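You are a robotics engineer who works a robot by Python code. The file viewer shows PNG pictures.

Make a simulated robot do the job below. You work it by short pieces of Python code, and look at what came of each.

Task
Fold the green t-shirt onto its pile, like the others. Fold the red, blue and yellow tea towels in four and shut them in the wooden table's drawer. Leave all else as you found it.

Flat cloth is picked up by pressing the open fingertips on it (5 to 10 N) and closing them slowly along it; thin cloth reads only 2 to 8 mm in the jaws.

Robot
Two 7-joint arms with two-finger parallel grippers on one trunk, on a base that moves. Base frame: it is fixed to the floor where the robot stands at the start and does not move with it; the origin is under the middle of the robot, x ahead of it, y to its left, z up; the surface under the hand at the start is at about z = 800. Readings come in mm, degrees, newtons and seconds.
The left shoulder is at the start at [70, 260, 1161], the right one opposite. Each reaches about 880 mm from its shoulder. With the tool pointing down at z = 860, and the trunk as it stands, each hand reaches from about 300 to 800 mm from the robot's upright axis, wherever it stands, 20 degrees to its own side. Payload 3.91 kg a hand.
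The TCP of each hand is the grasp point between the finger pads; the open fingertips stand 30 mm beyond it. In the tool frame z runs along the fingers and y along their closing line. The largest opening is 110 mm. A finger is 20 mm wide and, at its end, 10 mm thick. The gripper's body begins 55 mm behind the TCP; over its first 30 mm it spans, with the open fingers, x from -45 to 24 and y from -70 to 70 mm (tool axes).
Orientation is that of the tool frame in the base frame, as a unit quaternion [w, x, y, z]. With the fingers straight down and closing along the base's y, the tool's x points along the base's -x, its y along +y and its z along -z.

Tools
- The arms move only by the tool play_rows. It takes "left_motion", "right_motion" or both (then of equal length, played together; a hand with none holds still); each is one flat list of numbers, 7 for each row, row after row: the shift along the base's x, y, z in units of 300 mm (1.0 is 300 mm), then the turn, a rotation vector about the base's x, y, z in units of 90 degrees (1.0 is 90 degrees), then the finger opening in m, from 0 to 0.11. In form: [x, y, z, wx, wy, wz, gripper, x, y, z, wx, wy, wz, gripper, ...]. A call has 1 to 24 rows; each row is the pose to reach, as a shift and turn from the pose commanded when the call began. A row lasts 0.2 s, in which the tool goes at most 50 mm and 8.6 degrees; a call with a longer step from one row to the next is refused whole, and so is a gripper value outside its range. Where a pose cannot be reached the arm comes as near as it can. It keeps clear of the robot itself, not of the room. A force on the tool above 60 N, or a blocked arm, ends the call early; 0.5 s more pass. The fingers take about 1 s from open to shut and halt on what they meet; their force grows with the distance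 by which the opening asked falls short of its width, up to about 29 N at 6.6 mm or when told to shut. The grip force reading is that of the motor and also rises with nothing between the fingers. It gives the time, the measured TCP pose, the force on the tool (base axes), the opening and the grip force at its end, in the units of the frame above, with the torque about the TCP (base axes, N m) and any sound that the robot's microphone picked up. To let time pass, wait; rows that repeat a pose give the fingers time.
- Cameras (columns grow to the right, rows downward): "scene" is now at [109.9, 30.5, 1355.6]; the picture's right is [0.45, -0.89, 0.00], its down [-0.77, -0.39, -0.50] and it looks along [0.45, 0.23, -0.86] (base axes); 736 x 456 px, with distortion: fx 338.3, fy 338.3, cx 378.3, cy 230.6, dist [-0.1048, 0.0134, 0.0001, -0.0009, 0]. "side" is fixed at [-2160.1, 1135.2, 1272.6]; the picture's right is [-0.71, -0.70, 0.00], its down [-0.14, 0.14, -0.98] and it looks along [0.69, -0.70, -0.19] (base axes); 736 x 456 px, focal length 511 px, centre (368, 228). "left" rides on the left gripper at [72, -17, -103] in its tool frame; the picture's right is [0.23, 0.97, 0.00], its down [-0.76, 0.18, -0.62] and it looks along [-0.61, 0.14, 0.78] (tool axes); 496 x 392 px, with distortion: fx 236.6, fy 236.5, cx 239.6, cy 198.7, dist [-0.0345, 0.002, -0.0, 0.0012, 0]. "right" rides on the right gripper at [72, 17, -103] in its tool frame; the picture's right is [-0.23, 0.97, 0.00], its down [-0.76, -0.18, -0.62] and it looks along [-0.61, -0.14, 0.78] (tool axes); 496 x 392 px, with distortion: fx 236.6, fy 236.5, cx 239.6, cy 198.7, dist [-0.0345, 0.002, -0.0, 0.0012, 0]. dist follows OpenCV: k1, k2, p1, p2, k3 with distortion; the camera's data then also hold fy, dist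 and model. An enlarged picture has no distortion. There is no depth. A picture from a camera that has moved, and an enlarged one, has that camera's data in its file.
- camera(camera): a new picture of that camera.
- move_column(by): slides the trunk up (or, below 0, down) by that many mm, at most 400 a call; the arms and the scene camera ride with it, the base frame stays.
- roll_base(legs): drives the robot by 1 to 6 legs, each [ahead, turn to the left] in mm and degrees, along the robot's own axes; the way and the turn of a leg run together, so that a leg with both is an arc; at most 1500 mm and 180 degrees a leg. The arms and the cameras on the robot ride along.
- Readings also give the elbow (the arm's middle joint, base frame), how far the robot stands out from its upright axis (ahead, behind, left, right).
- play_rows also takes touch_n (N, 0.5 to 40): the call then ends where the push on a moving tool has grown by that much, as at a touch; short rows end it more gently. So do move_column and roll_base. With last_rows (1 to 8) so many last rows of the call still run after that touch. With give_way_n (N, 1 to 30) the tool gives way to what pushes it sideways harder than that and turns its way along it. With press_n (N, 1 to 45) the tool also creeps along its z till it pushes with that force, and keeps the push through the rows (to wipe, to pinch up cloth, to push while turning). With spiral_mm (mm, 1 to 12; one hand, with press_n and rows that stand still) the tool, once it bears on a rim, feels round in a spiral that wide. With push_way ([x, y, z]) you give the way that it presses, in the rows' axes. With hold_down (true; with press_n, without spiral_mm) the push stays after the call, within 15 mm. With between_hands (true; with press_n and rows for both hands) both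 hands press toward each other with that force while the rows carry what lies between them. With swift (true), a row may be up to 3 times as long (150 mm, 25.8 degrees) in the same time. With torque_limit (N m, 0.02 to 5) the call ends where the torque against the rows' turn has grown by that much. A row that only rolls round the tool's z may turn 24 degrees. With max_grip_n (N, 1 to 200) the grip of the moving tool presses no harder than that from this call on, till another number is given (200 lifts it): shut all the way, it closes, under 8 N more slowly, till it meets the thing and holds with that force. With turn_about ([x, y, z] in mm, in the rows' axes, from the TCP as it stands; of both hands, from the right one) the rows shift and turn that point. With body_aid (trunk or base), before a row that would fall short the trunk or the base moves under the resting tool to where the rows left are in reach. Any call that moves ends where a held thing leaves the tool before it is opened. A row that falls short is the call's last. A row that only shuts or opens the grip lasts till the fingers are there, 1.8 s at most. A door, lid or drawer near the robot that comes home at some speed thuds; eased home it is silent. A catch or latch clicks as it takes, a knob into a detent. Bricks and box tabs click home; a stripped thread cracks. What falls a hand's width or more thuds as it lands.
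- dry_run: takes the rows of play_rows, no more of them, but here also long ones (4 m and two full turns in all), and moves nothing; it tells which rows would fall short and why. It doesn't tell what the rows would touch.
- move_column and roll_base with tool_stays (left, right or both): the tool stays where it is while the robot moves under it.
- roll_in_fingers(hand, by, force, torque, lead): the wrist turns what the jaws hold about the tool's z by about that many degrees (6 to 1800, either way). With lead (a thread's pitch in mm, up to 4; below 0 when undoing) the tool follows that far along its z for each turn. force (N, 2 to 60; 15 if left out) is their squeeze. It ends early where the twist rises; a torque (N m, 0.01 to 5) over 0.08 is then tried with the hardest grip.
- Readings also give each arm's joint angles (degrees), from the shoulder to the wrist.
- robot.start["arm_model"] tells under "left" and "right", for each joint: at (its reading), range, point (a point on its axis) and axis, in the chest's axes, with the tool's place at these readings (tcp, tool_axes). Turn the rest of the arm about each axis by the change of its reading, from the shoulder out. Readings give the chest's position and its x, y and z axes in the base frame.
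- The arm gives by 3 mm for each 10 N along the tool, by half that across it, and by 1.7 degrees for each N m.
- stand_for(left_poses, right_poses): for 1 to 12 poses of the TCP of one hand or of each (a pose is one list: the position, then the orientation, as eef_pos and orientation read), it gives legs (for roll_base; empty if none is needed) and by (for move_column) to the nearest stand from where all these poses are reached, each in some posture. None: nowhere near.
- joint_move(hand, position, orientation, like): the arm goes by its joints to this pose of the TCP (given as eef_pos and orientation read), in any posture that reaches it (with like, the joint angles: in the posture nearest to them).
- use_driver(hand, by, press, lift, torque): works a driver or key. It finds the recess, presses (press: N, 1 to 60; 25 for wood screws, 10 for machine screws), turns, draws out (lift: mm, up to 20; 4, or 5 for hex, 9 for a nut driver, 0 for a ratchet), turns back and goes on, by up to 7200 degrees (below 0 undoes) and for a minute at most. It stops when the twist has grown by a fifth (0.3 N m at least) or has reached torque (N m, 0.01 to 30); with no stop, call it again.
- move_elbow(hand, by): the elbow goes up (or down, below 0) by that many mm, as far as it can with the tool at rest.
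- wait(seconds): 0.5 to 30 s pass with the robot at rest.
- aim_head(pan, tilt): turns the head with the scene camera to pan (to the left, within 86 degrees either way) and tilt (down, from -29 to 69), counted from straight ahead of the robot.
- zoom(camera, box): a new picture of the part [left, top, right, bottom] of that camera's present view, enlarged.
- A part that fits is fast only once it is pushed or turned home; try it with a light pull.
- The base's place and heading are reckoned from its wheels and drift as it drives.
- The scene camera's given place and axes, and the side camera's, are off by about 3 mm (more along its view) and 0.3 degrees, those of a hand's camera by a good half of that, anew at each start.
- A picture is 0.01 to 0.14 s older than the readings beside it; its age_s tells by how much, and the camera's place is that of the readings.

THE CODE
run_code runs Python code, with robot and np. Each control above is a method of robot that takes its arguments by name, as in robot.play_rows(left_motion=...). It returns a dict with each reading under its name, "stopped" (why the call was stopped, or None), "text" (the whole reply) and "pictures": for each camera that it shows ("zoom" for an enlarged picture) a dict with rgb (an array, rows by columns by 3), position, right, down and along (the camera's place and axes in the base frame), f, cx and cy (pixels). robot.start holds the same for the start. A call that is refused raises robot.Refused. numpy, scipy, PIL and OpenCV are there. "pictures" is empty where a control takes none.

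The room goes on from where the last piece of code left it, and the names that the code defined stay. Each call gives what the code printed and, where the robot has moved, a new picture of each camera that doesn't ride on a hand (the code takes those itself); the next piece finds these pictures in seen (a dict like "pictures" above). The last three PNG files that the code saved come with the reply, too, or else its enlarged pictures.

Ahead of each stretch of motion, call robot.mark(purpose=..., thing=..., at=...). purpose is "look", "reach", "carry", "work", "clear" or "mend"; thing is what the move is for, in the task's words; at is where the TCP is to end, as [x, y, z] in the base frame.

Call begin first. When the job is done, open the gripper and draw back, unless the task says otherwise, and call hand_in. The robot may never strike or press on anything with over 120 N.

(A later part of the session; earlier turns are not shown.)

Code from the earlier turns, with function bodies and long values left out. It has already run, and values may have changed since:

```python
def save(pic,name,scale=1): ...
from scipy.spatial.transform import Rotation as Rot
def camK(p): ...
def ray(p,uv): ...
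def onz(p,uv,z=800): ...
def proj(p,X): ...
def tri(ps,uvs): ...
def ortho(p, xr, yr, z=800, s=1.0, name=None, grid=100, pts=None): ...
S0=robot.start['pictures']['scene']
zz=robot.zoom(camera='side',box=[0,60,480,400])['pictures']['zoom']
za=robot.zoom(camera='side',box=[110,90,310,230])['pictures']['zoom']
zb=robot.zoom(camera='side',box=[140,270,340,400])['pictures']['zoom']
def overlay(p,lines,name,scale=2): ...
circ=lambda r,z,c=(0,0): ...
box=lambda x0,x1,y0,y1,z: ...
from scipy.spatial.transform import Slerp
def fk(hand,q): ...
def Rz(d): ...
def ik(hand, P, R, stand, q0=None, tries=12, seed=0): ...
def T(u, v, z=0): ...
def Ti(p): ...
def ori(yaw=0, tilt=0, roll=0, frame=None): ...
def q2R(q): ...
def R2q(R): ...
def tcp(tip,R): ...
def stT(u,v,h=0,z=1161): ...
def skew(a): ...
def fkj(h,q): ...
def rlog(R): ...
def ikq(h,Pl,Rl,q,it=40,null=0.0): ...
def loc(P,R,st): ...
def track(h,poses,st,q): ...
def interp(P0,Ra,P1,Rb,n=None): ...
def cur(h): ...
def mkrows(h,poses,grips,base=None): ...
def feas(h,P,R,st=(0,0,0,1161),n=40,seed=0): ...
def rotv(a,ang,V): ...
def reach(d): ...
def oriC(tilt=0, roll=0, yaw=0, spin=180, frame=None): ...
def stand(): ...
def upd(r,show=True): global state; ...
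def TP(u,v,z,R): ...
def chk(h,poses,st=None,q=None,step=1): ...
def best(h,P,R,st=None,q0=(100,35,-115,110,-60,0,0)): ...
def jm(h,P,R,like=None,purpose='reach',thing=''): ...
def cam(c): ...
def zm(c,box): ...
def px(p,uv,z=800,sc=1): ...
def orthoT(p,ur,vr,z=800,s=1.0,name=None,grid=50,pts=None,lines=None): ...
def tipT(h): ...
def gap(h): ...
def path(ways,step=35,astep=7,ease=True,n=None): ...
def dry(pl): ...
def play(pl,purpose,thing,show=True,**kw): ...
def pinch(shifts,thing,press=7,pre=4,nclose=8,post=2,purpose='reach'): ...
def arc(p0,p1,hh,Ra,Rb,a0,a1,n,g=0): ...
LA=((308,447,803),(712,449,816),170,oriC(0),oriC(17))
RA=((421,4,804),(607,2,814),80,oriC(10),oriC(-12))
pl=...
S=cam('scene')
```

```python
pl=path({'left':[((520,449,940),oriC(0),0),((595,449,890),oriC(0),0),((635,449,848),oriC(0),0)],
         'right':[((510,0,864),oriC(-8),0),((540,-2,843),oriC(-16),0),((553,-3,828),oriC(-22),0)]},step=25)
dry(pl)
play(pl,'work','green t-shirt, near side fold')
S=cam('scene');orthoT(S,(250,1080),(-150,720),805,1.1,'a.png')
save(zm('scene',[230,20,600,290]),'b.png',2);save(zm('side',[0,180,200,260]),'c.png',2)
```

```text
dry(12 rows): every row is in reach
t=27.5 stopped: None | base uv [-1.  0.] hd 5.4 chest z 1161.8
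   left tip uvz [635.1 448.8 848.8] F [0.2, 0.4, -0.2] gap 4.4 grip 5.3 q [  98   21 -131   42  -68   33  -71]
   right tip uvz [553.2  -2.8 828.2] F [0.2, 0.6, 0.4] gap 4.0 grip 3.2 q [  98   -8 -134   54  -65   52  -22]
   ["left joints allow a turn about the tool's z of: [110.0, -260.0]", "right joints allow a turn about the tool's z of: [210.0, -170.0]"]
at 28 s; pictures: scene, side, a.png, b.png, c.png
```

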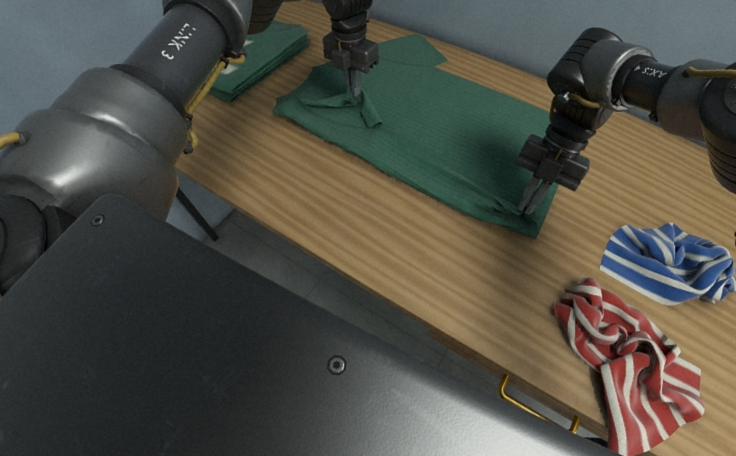

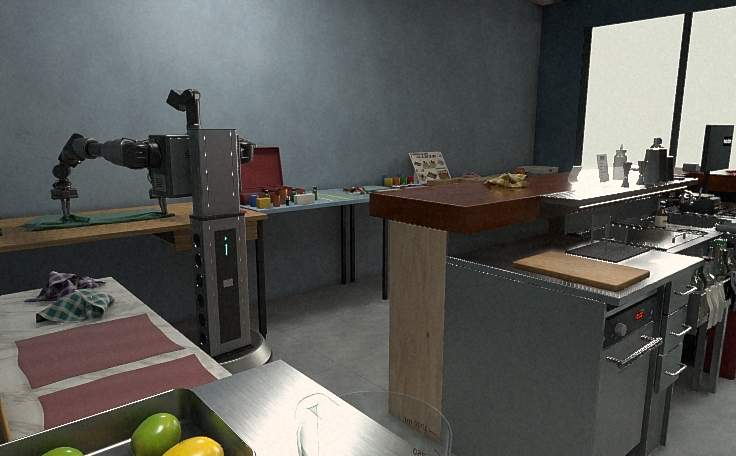

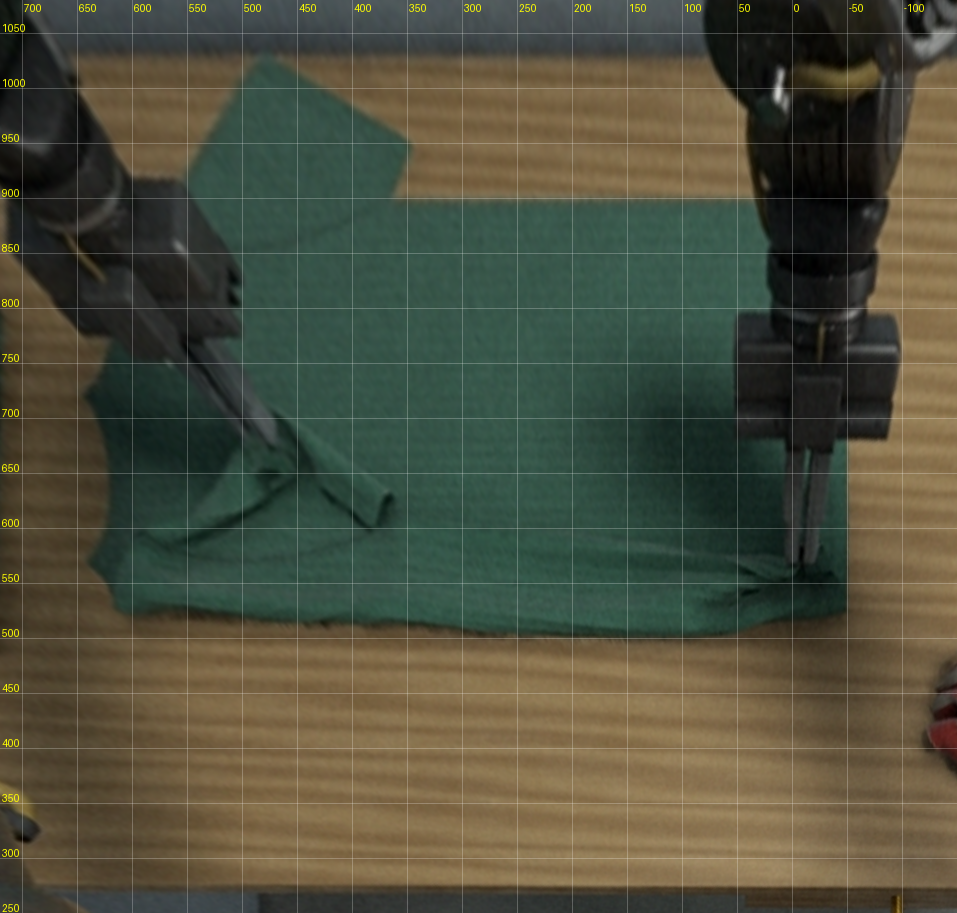

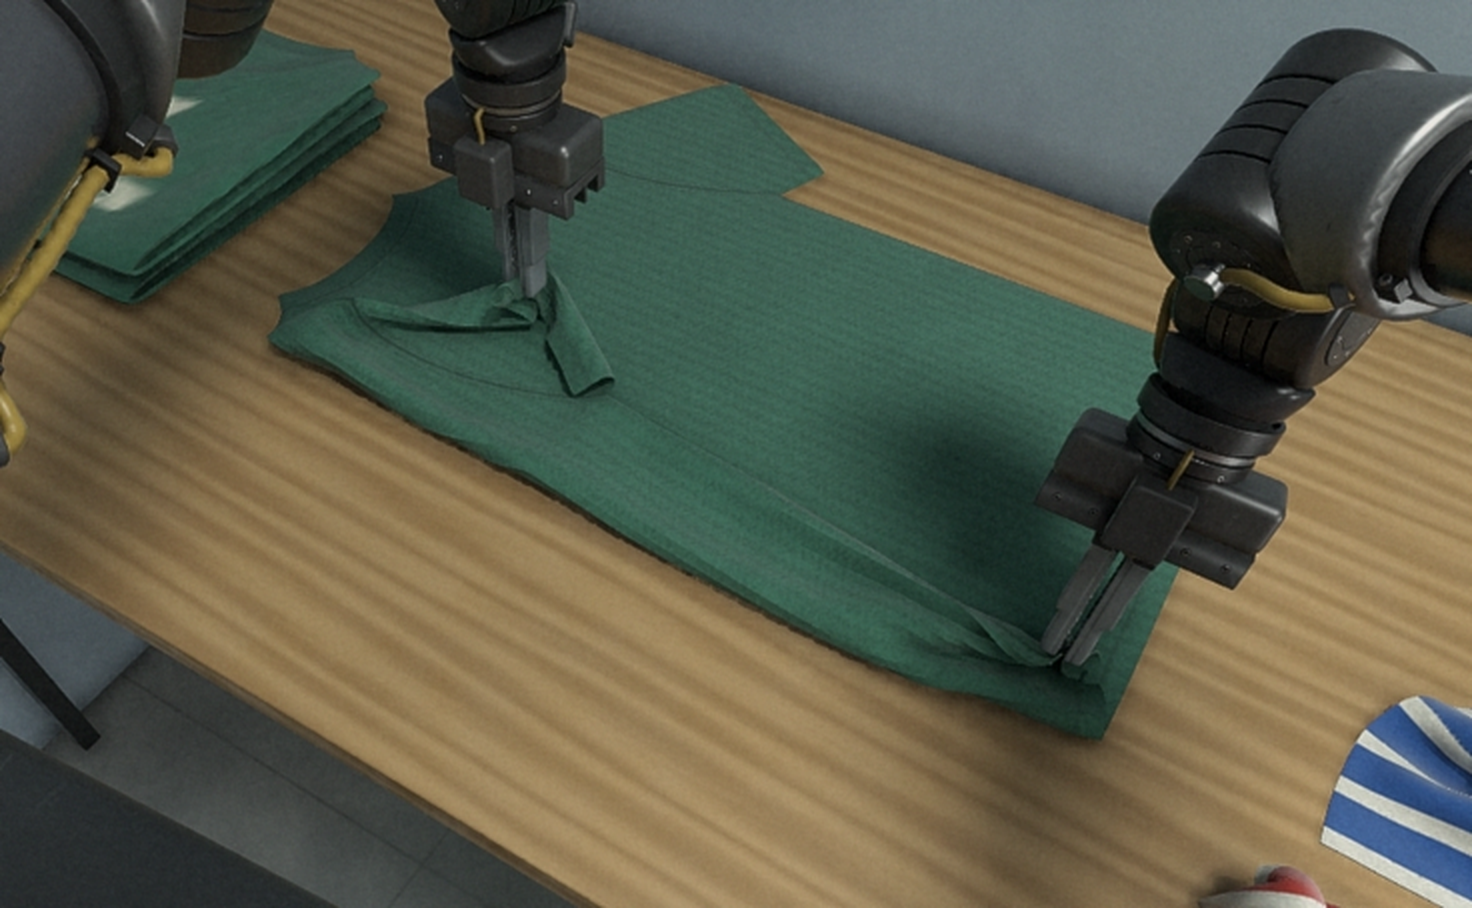

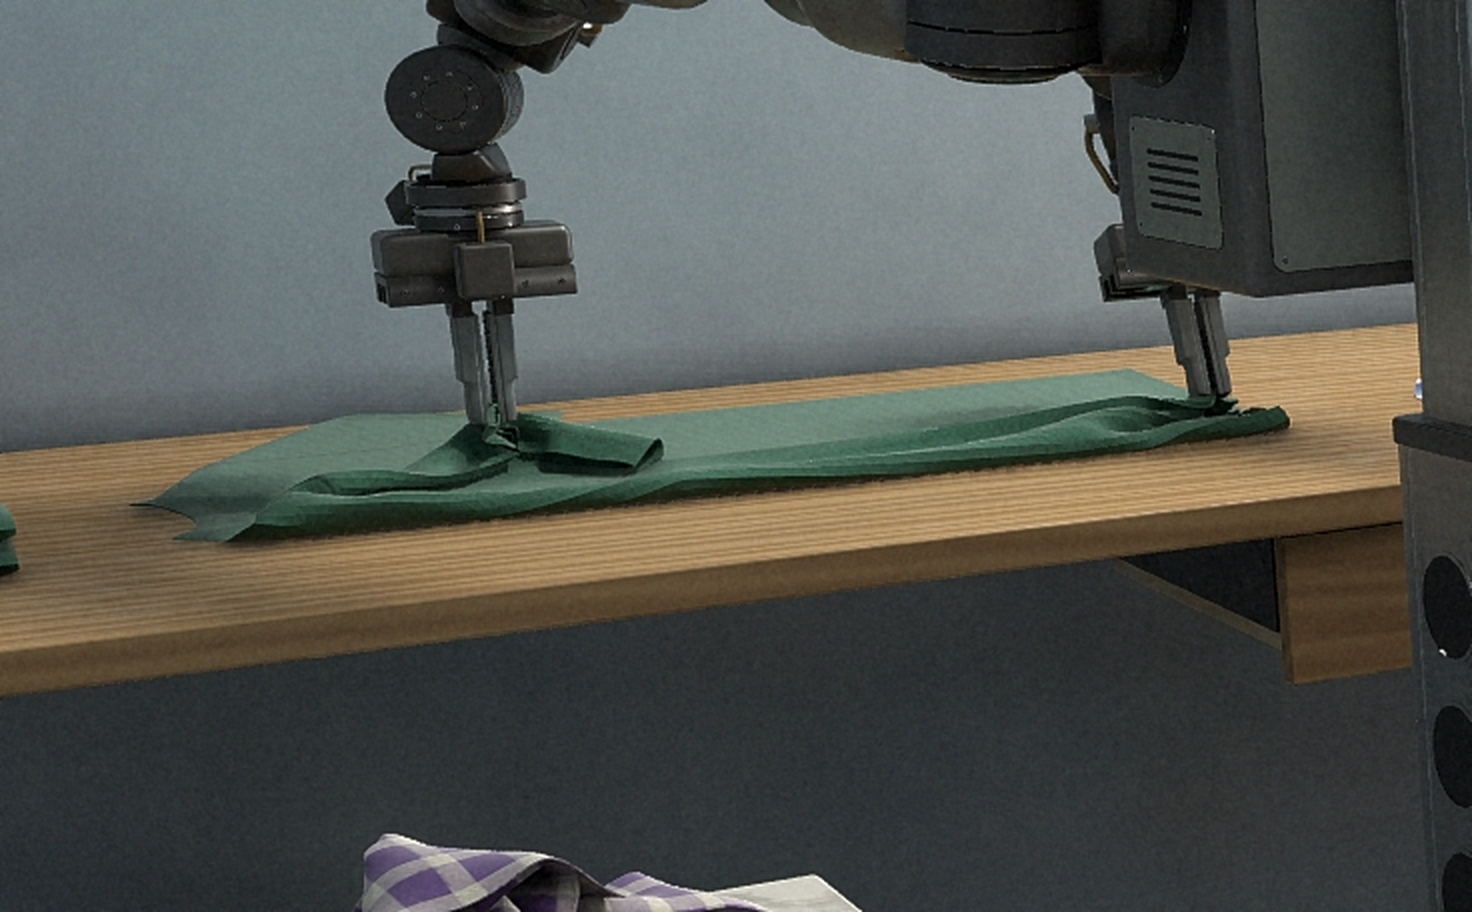

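```python
pl=path({'left':[((652,449,832),oriC(2),0)],'right':[((568,-5,821),oriC(-22),0)]},step=10,n=3)
play(pl,'work','green t-shirt, near side fold',show=False)
pl=path({'left':[((654,449,834),oriC(2),36),((665,449,880),oriC(5),45),((640,440,960),oriC(8),45)],'right':[((570,-5,823),oriC(-22),36),((590,-5,870),oriC(-15),45),((600,-20,950),oriC(0),45)]},step=30)
play(pl,'clear','green t-shirt')
S=cam('scene');orthoT(S,(250,1080),(-150,720),805,1.1,'a.png')
save(zm('scene',[230,20,600,290]),'b.png',2);save(zm('side',[0,180,200,260]),'c.png',2)
```

```text
t=31.2 stopped: None | base uv [-1.  0.] hd 5.4 chest z 1161.9
   left tip uvz [640.5 439.6 959.6] F [0.3, -0.1, 0.1] gap 44.8 grip 0.0 q [ 110   29 -122   59  -72   23  -65]
   right tip uvz [600.2 -20.3 949.9] F [0.2, 0.6, 0.0] gap 44.8 grip 0.0 q [ 114    2 -121   74  -67   31  -12]
   ["left joints allow a turn about the tool's z of: [120.0, -240.0]", "right joints allow a turn about the tool's z of: [190.0, -170.0]"]
at 31 s; pictures: scene, side, a.png, b.png, c.png
```

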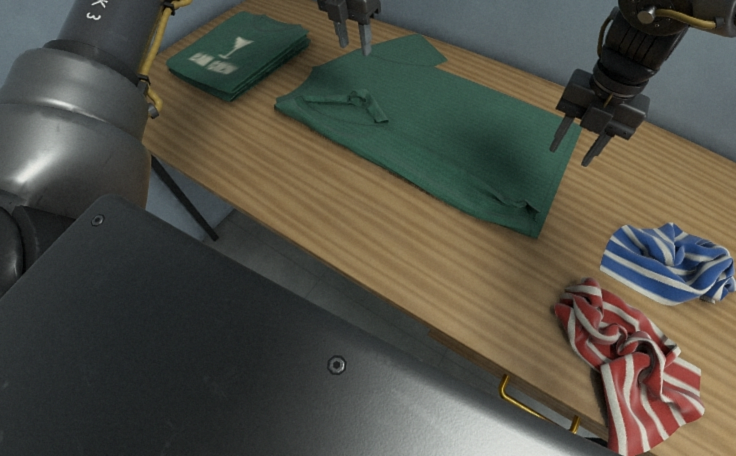

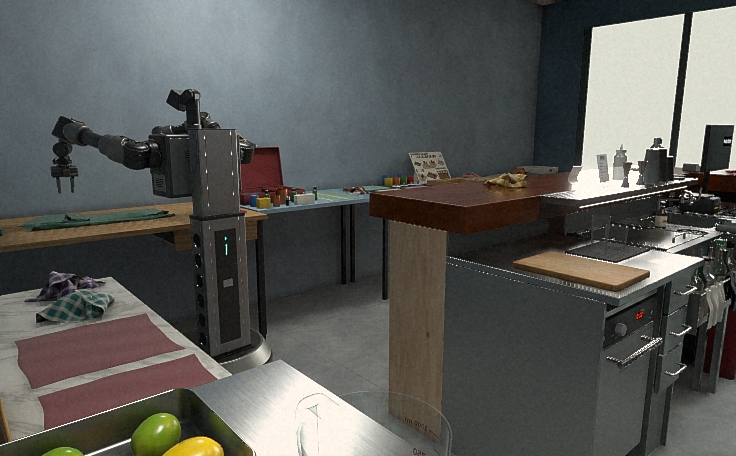

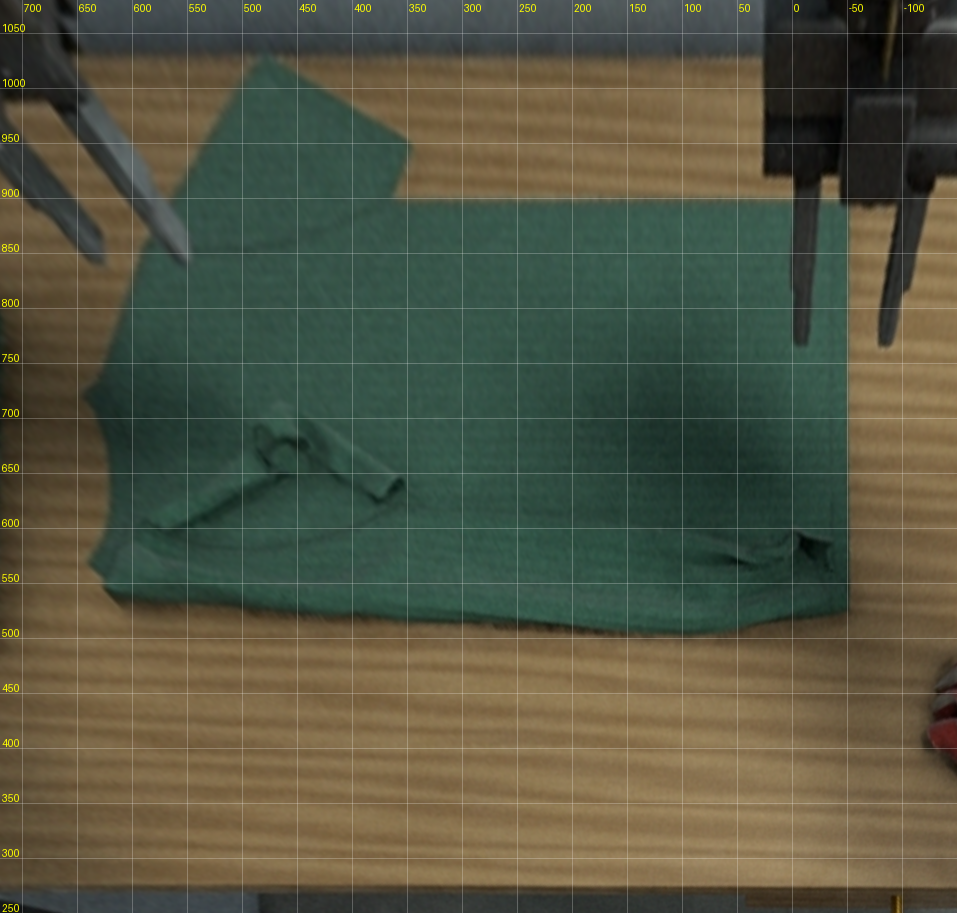

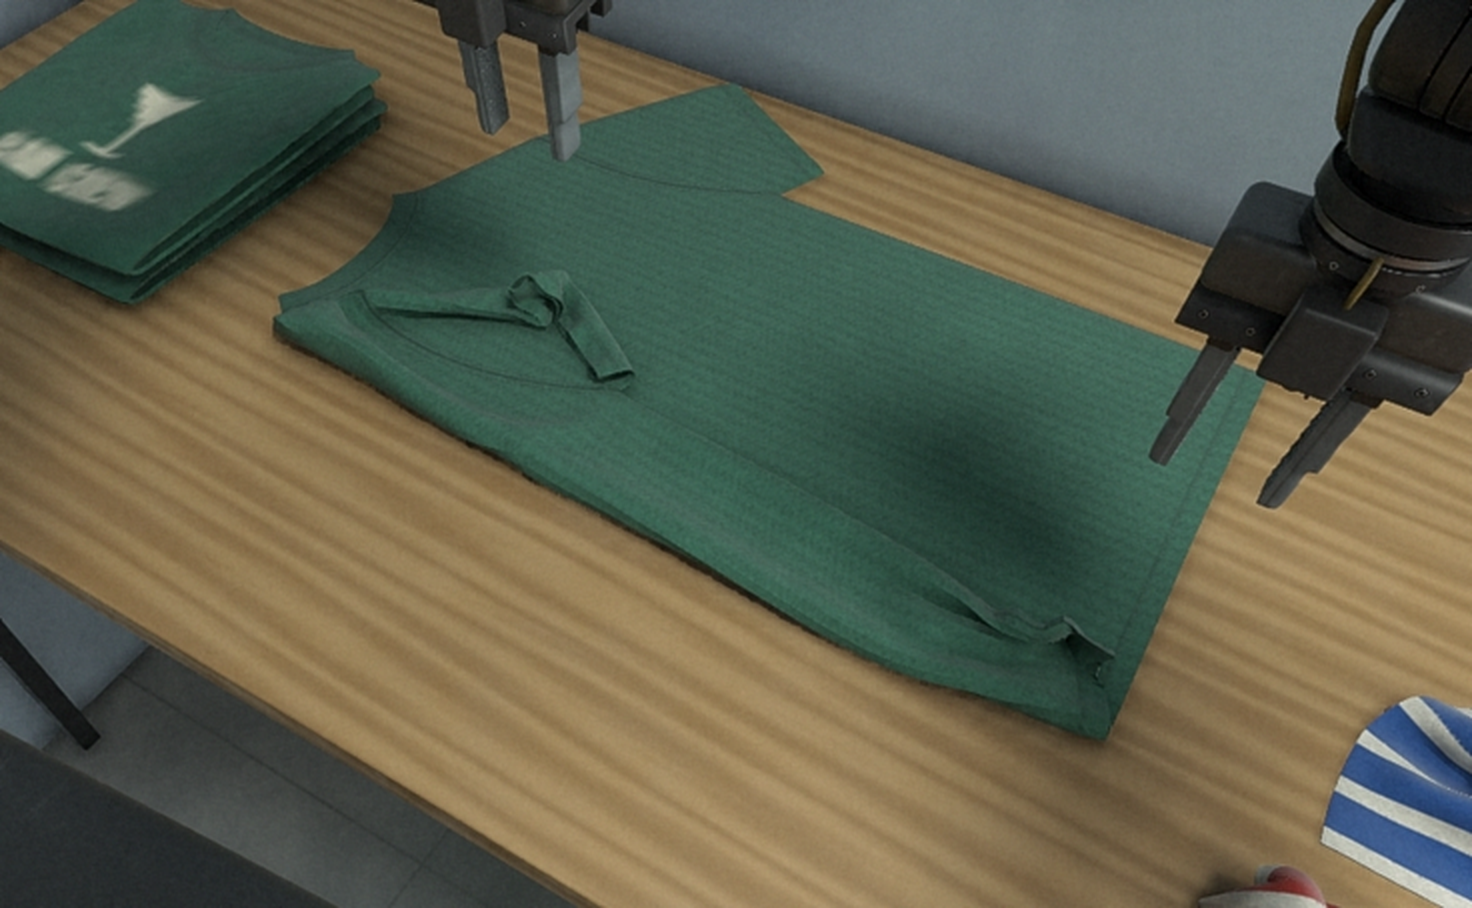

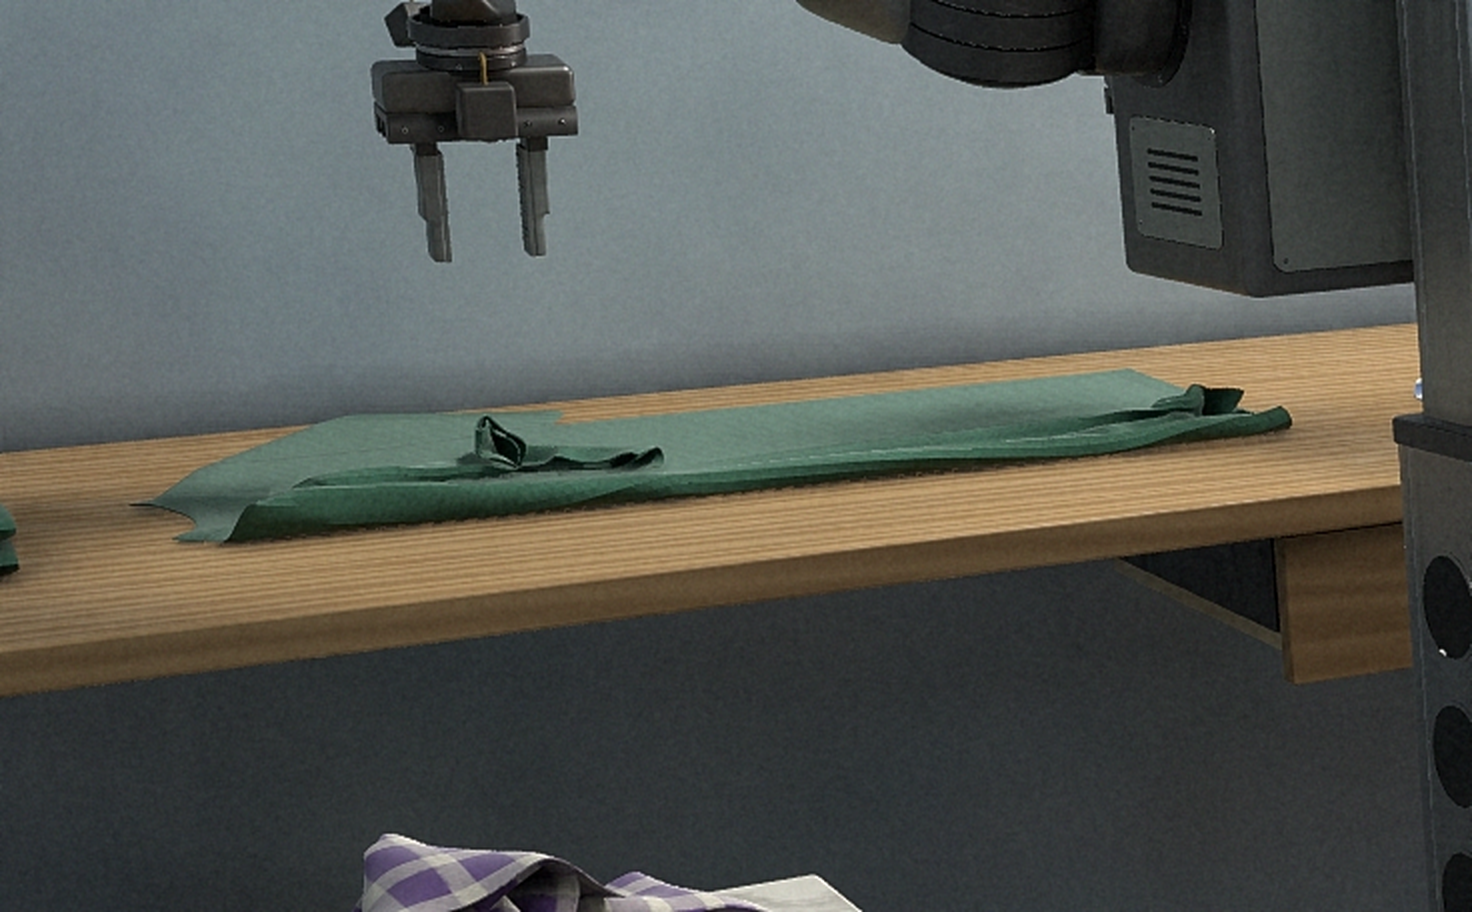

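```python
L1=cam('left');R1=cam('right')
save(zm('left',[120,0,380,200]),'l.png',2);save(zm('right',[100,0,360,200]),'r.png',2)
save(zm('scene',[290,70,410,140]),'c.png',2)
```

```text
at 31 s; pictures: l.png, r.png, c.png
```

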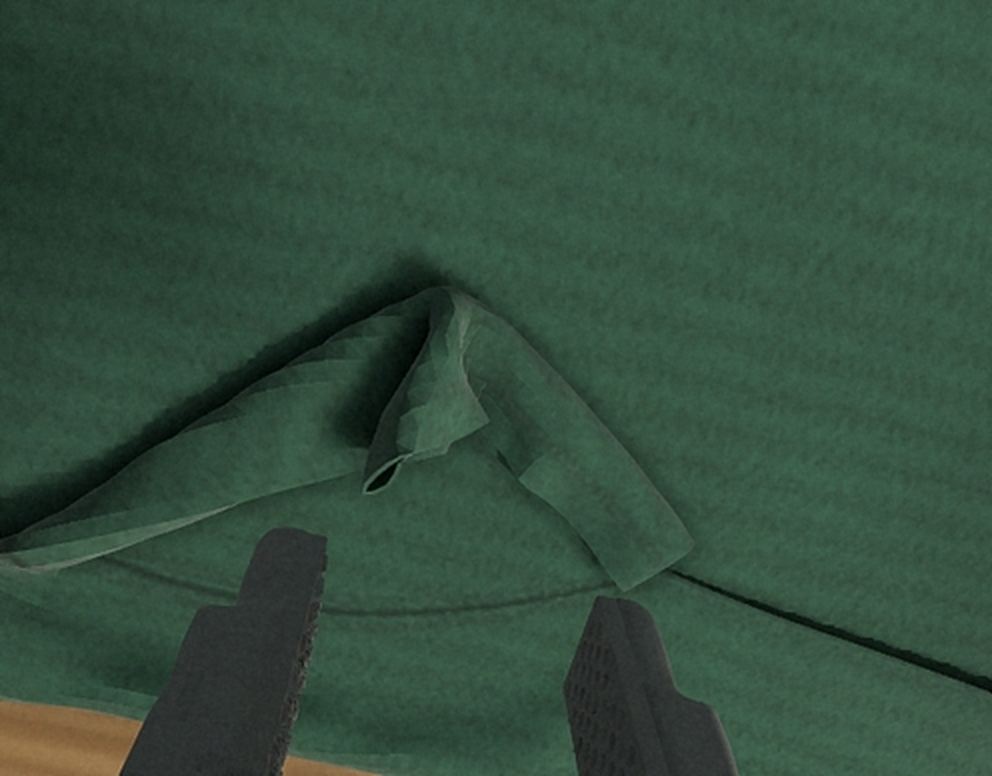

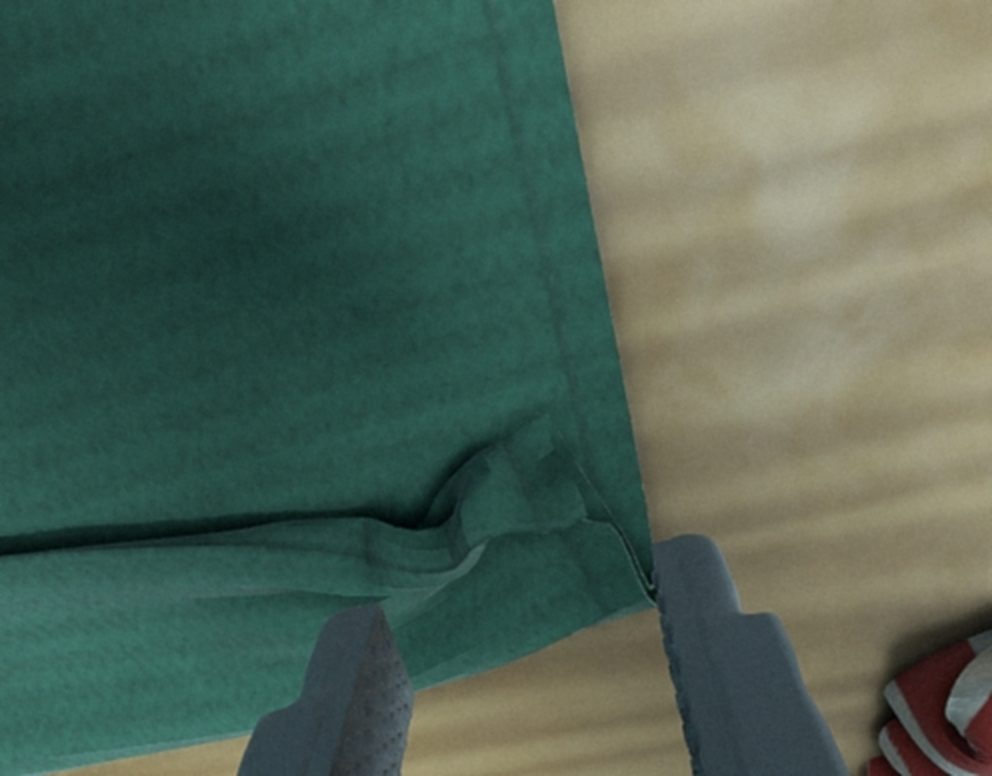

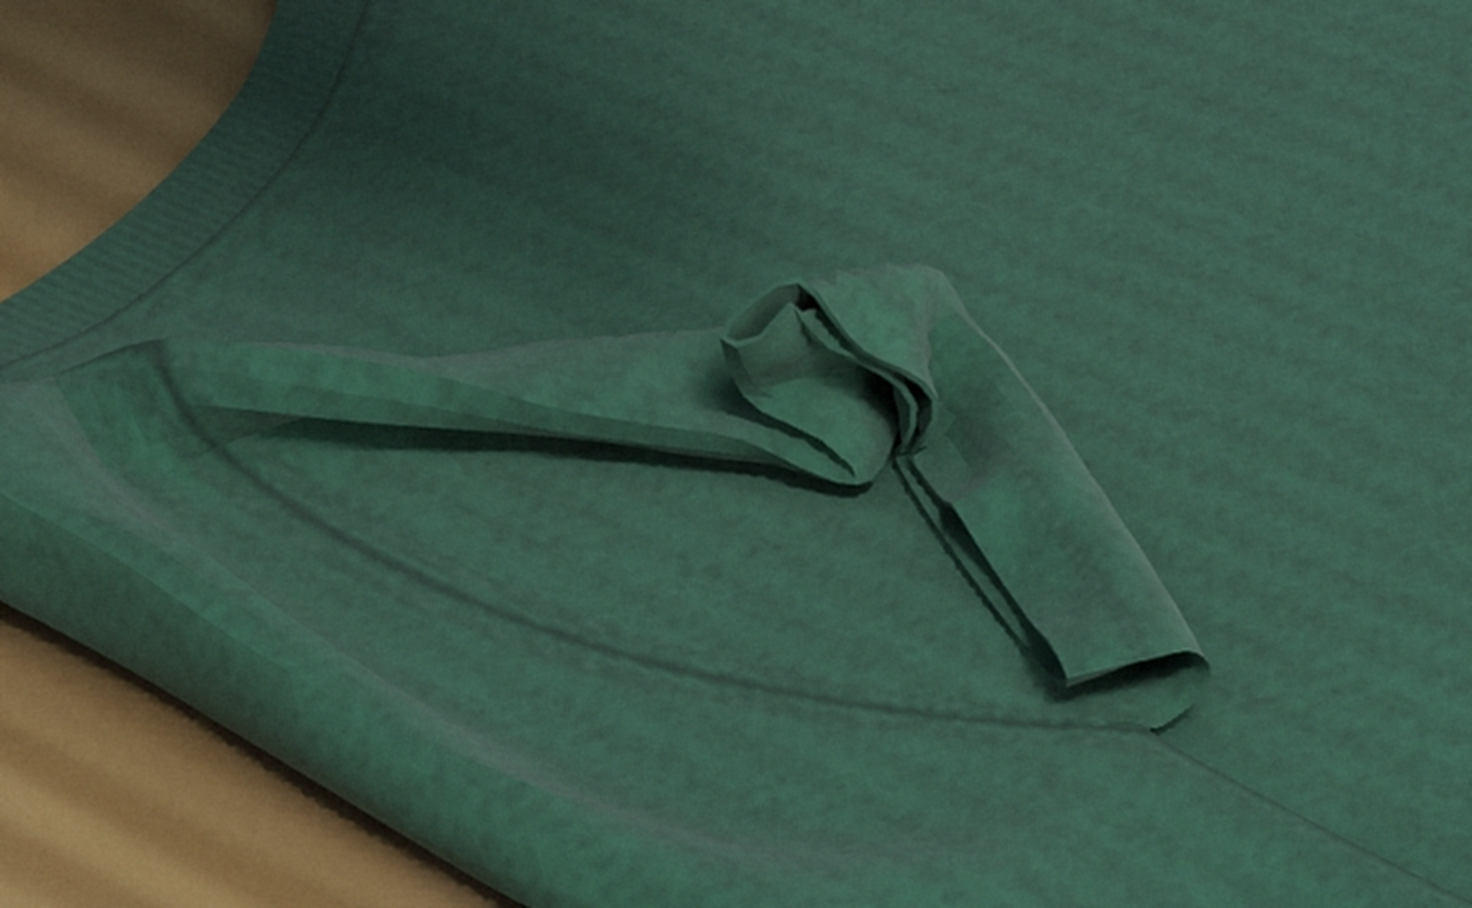

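```python
for z in (860,880,900): print(z,np.round(onz(za,(np.array([(603,815),(684,828),(964,797)])+.5)/2-.5,z)))
print('lower col',np.round(onz(zb,(np.array([(812,518),(545,607)])+.5)/2-.5,230)))
print('back wall floor line',px(zb,[(920,218),(1440,103),(260,378)],0,2))
print('left wall floor',px(S0,[(470,420),(440,455)],0,2), 'leg',px(S0,[(430,480)],0,2))
print('right legs',px(zb,[(900,490)],0,2), px(zz,[(712,765),(1035,642),(925,600)],0,2))
ZL=zm('left',[120,0,380,200]);ZS=zm('scene',[290,70,410,140]);ZR=zm('right',[100,0,360,200]);ZS2=zm('scene',[480,170,560,250]);save(ZS2,'a.png',2)
def triT(ps,uvs,sc=2):
    X,e=tri(ps,[(np.array(a)+.5)/sc-.5 for a in uvs]);return np.round(Ti(X),1),e
print('tip',triT([ZL,ZS],[(366,492),(724,338)]),triT([ZL,ZS],[(487,420),(930,400)]),triT([ZL,ZS],[(445,287),(935,268)]),triT([ZL,ZS],[(625,590),(1068,683)]))
```

```text
860 [[ 144.   12.  860.]
 [  50.   -3.  860.]
 [  25. -219.  860.]]
880 [[  32.   66.  880.]
 [ -57.   52.  880.]
 [ -81. -154.  880.]]
900 [[ -79.  120.  900.]
 [-164.  107.  900.]
 [-187.  -88.  900.]]
lower col [[-102. -138.  230.]
 [ -98.   64.  230.]]
back wall floor line [[ 1015.7  -834.2     0. ]
 [  983.4 -1502.5     0. ]
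 [ 1013.1  -135.7     0. ]]
left wall floor [[ 497.5 1121.9    0. ]
 [ 385.  1112.7    0. ]] leg [[ 323.2 1083.1    0. ]]
right legs [[ 394.1 -470.2    0. ]] [[  318.2  -441.5     0. ]
 [  471.9 -1545.2     0. ]
 [  984.3 -1548.4     0. ]]
tip (array([631.3, 458.4, 844.6]), [2.4, 2.4]) (array([655.5, 427.4, 827. ]), [2.3, 2.3]) (array([686.8, 447. , 829.3]), [2.6, 2.6]) (array([611.4, 367.1, 817.6]), [2.3, 2.3])
at 31 s; pictures: a.png
```

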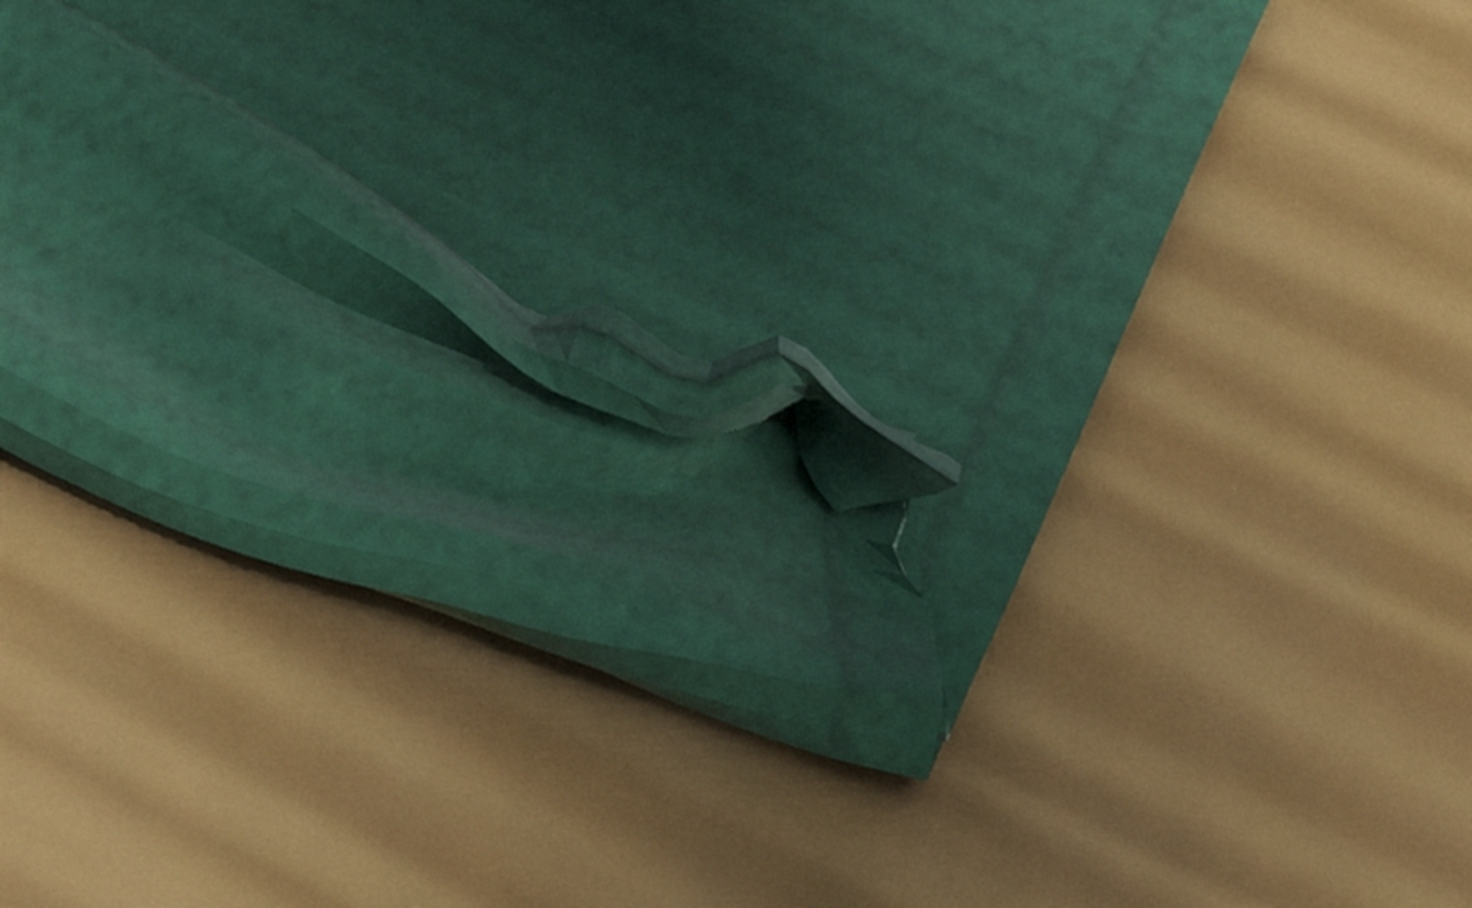

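```python
print(triT([ZR,ZS2],[(588,517),(958,470)]),triT([ZR,ZS2],[(485,540),(780,342)]),triT([ZR,ZS2],[(655,600),(925,775)]))
pl=path({'left':[((610,458,885),oriC(45),34),((642,454,838),oriC(50),34),((700,465,860),oriC(42),0),((755,478,828),oriC(33),0)],
         'right':[((560,-25,880),oriC(0,spin=240),40),((550,-28,826),oriC(0,spin=270),40),((590,-35,835),oriC(-5,spin=270),0),((625,-42,815),oriC(-10,spin=270),0)]})
dry(pl)
pl=path({'right':[((560,-25,880),oriC(0,spin=120),40),((550,-28,826),oriC(0,spin=90),40),((590,-35,835),oriC(-5,spin=90),0),((625,-42,815),oriC(-10,spin=90),0)]})
dry(pl)
print(oriC(0,spin=90)[:,0],oriC(0,spin=270)[:,0])
```

```text
(array([566.5, -30.9, 831.7]), [1.8, 1.8]) (array([569.8,   2.2, 838.3]), [0.3, 0.3]) (array([522.1, -48.1, 810.4]), [3.0, 3.0])
dry(19 rows): every row is in reach
dry(18 rows): every row is in reach
[-0.09497707 -0.99547946  0.        ] [0.09497707 0.99547946 0.        ]
at 31 s; pictures: scene, side
```

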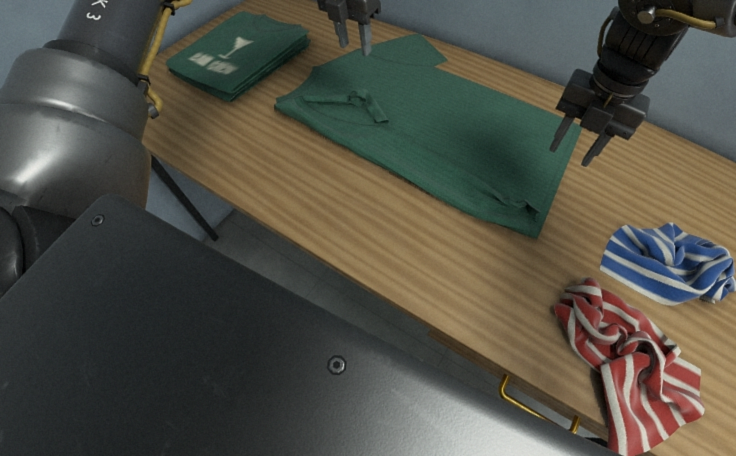

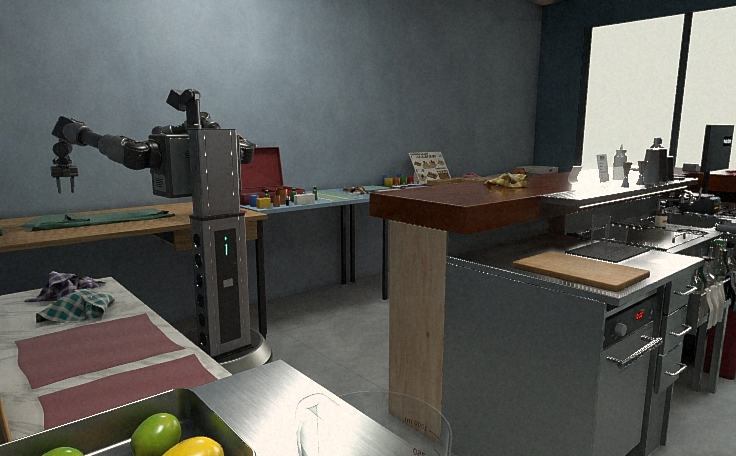

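```python
pl=path({'left':[((605,455,890),oriC(40),34),((622,454,858),oriC(50),34),((646,453,836),oriC(50),34)],
         'right':[((580,-24,890),oriC(0,spin=115),38),((572,-24,852),oriC(0,spin=90),38),((572,-24,821),oriC(0,spin=90),38)]},step=25,astep=8)
play(pl,'mend','green t-shirt, curled sleeve tip and hem corner')
save(zm('left',[120,40,380,240]),'l.png',2);save(zm('right',[100,40,360,240]),'r.png',2)
```

```text
t=34.7 stopped: None | base uv [-1.  0.] hd 5.4 chest z 1161.0
   left tip uvz [645.  453.2 836. ] F [-0.1, 1.2, 0.0] gap 32.8 grip 0.1 q [  89   56 -118   97  -16  -29  -69]
   right tip uvz [571.6 -24.2 820.8] F [0.0, 0.0, 0.3] gap 38.0 grip 0.0 q [  96    6 -112   79  -70   10   78]
   ["left joints allow a turn about the tool's z of: [110.0, -260.0]", "right joints allow a turn about the tool's z of: [100.0, -270.0]"]
at 35 s; pictures: scene, side, l.png, r.png
```

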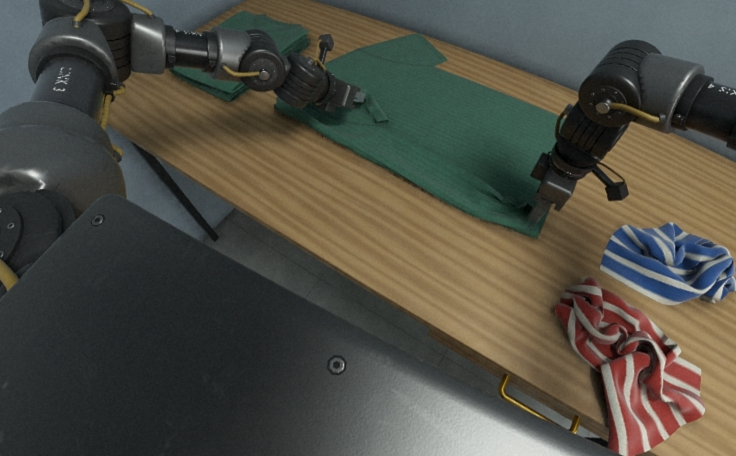

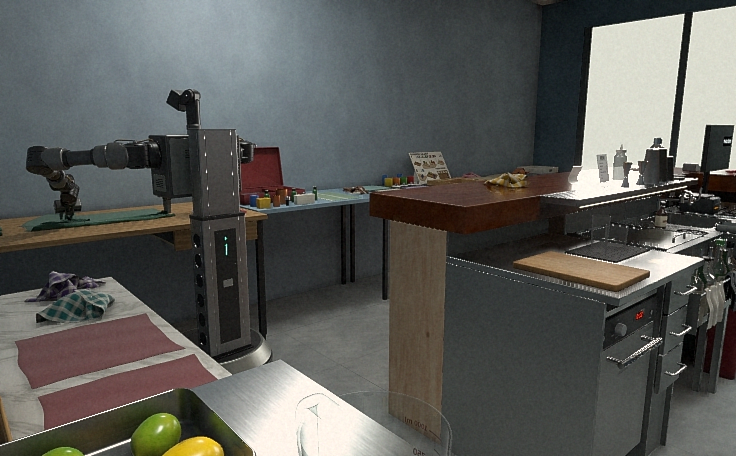

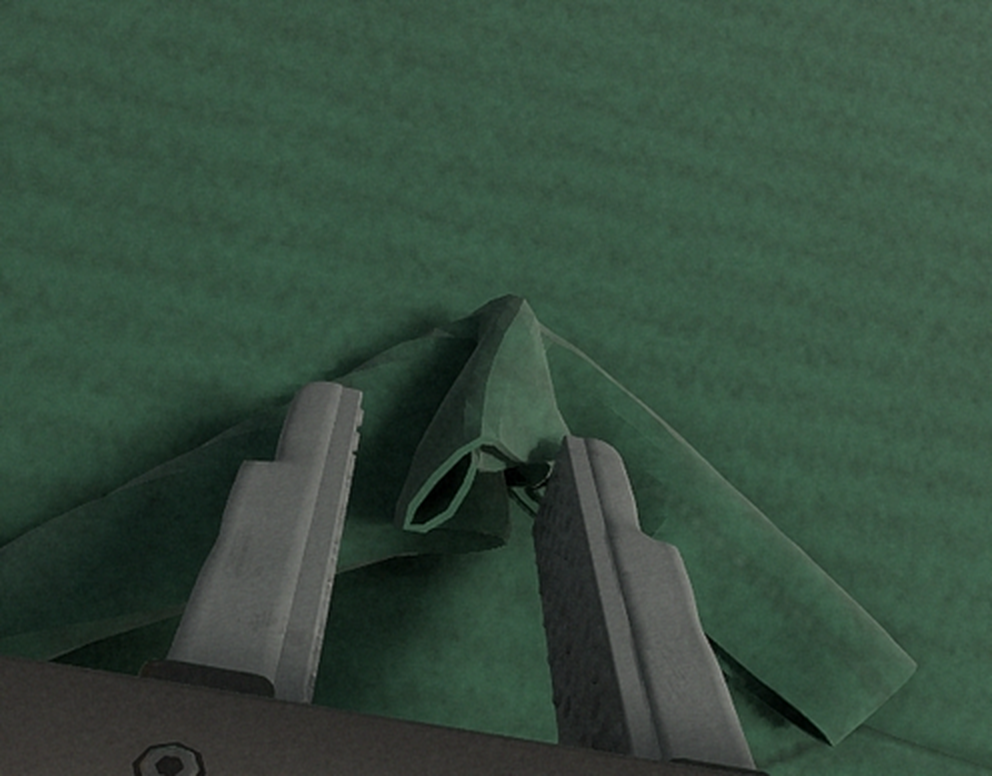

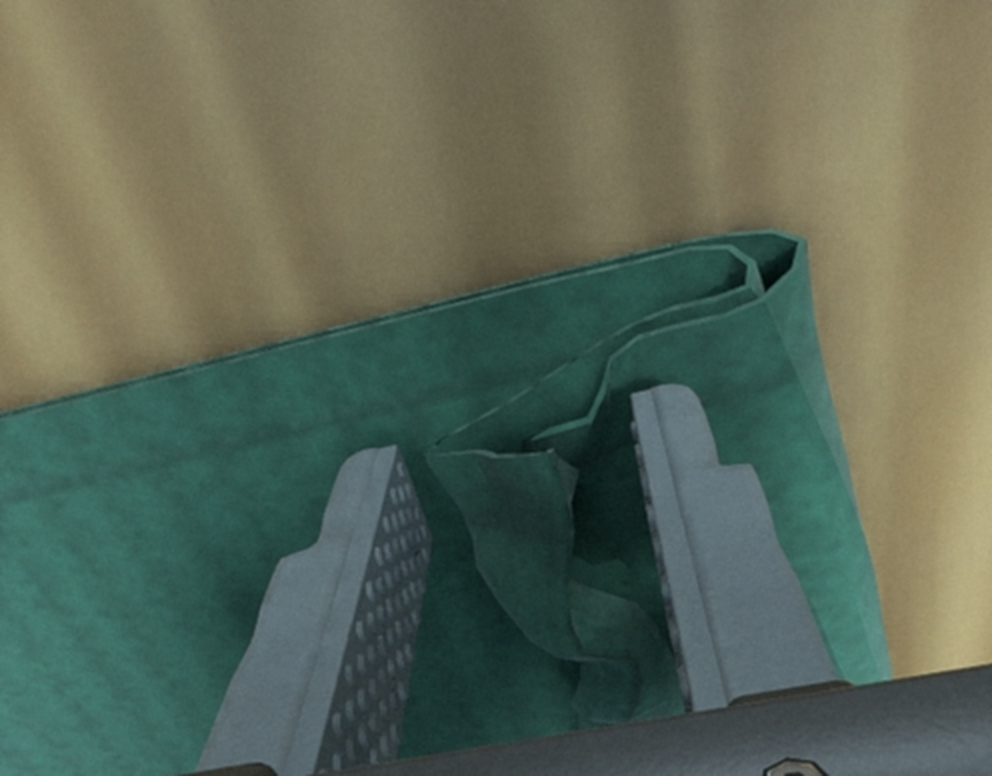

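```python
def grip(gs,purpose,thing,n=3,show=True):
    pl={}
    for h,g in gs.items():
        pl[h]=([cur(h)]*n,[g]*n)
    return play(pl,purpose,thing,show=show)
grip({'left':0,'right':0},'mend','green t-shirt, curled sleeve tip and hem corner',n=2)
pl=path({'left':[((675,462,862),oriC(40),0),((715,472,835),oriC(24),0)],
         'right':[((590,-31,832),oriC(-5,spin=90),0),((616,-37,817),oriC(-12,spin=90),0)]},step=18,astep=5)
dry(pl);play(pl,'mend','green t-shirt, curled sleeve tip and hem corner')
S=cam('scene');orthoT(S,(250,1080),(-150,720),805,1.1,'a.png')
save(zm('left',[60,0,440,290]),'l.png',2);save(zm('right',[60,0,440,290]),'r.png',2)
```

```text
t=35.9 stopped: None | base uv [-1.  0.] hd 5.4 chest z 1161.0
   left tip uvz [645.4 453.2 835.4] F [-0.2, 1.0, -0.3] gap 3.2 grip 28.9 q [  89   56 -118   97  -16  -29  -69]
   right tip uvz [571.8 -24.1 820.7] F [0.3, 0.0, 0.1] gap 2.4 grip 29.0 q [  96    6 -112   79  -70   10   78]
   ["left joints allow a turn about the tool's z of: [110.0, -260.0]", "right joints allow a turn about the tool's z of: [100.0, -270.0]"]
dry(8 rows): every row is in reach
t=38.0 stopped: None | base uv [-1.  0.] hd 5.4 chest z 1160.9
   left tip uvz [714.7 471.4 836. ] F [-0.2, 0.2, -0.5] gap 3.2 grip 29.1 q [  94   32 -118   52  -47   10  -67]
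   right tip uvz [616.  -36.9 817.4] F [-0.1, 0.2, 0.8] gap 2.4 grip 28.2 q [  94   -6 -128   43  -72   40   56]
   ["left joints allow a turn about the tool's z of: [120.0, -360.0]", "right joints allow a turn about the tool's z of: [130.0, -250.0]"]
at 38 s; pictures: scene, side, a.png, l.png, r.png
```

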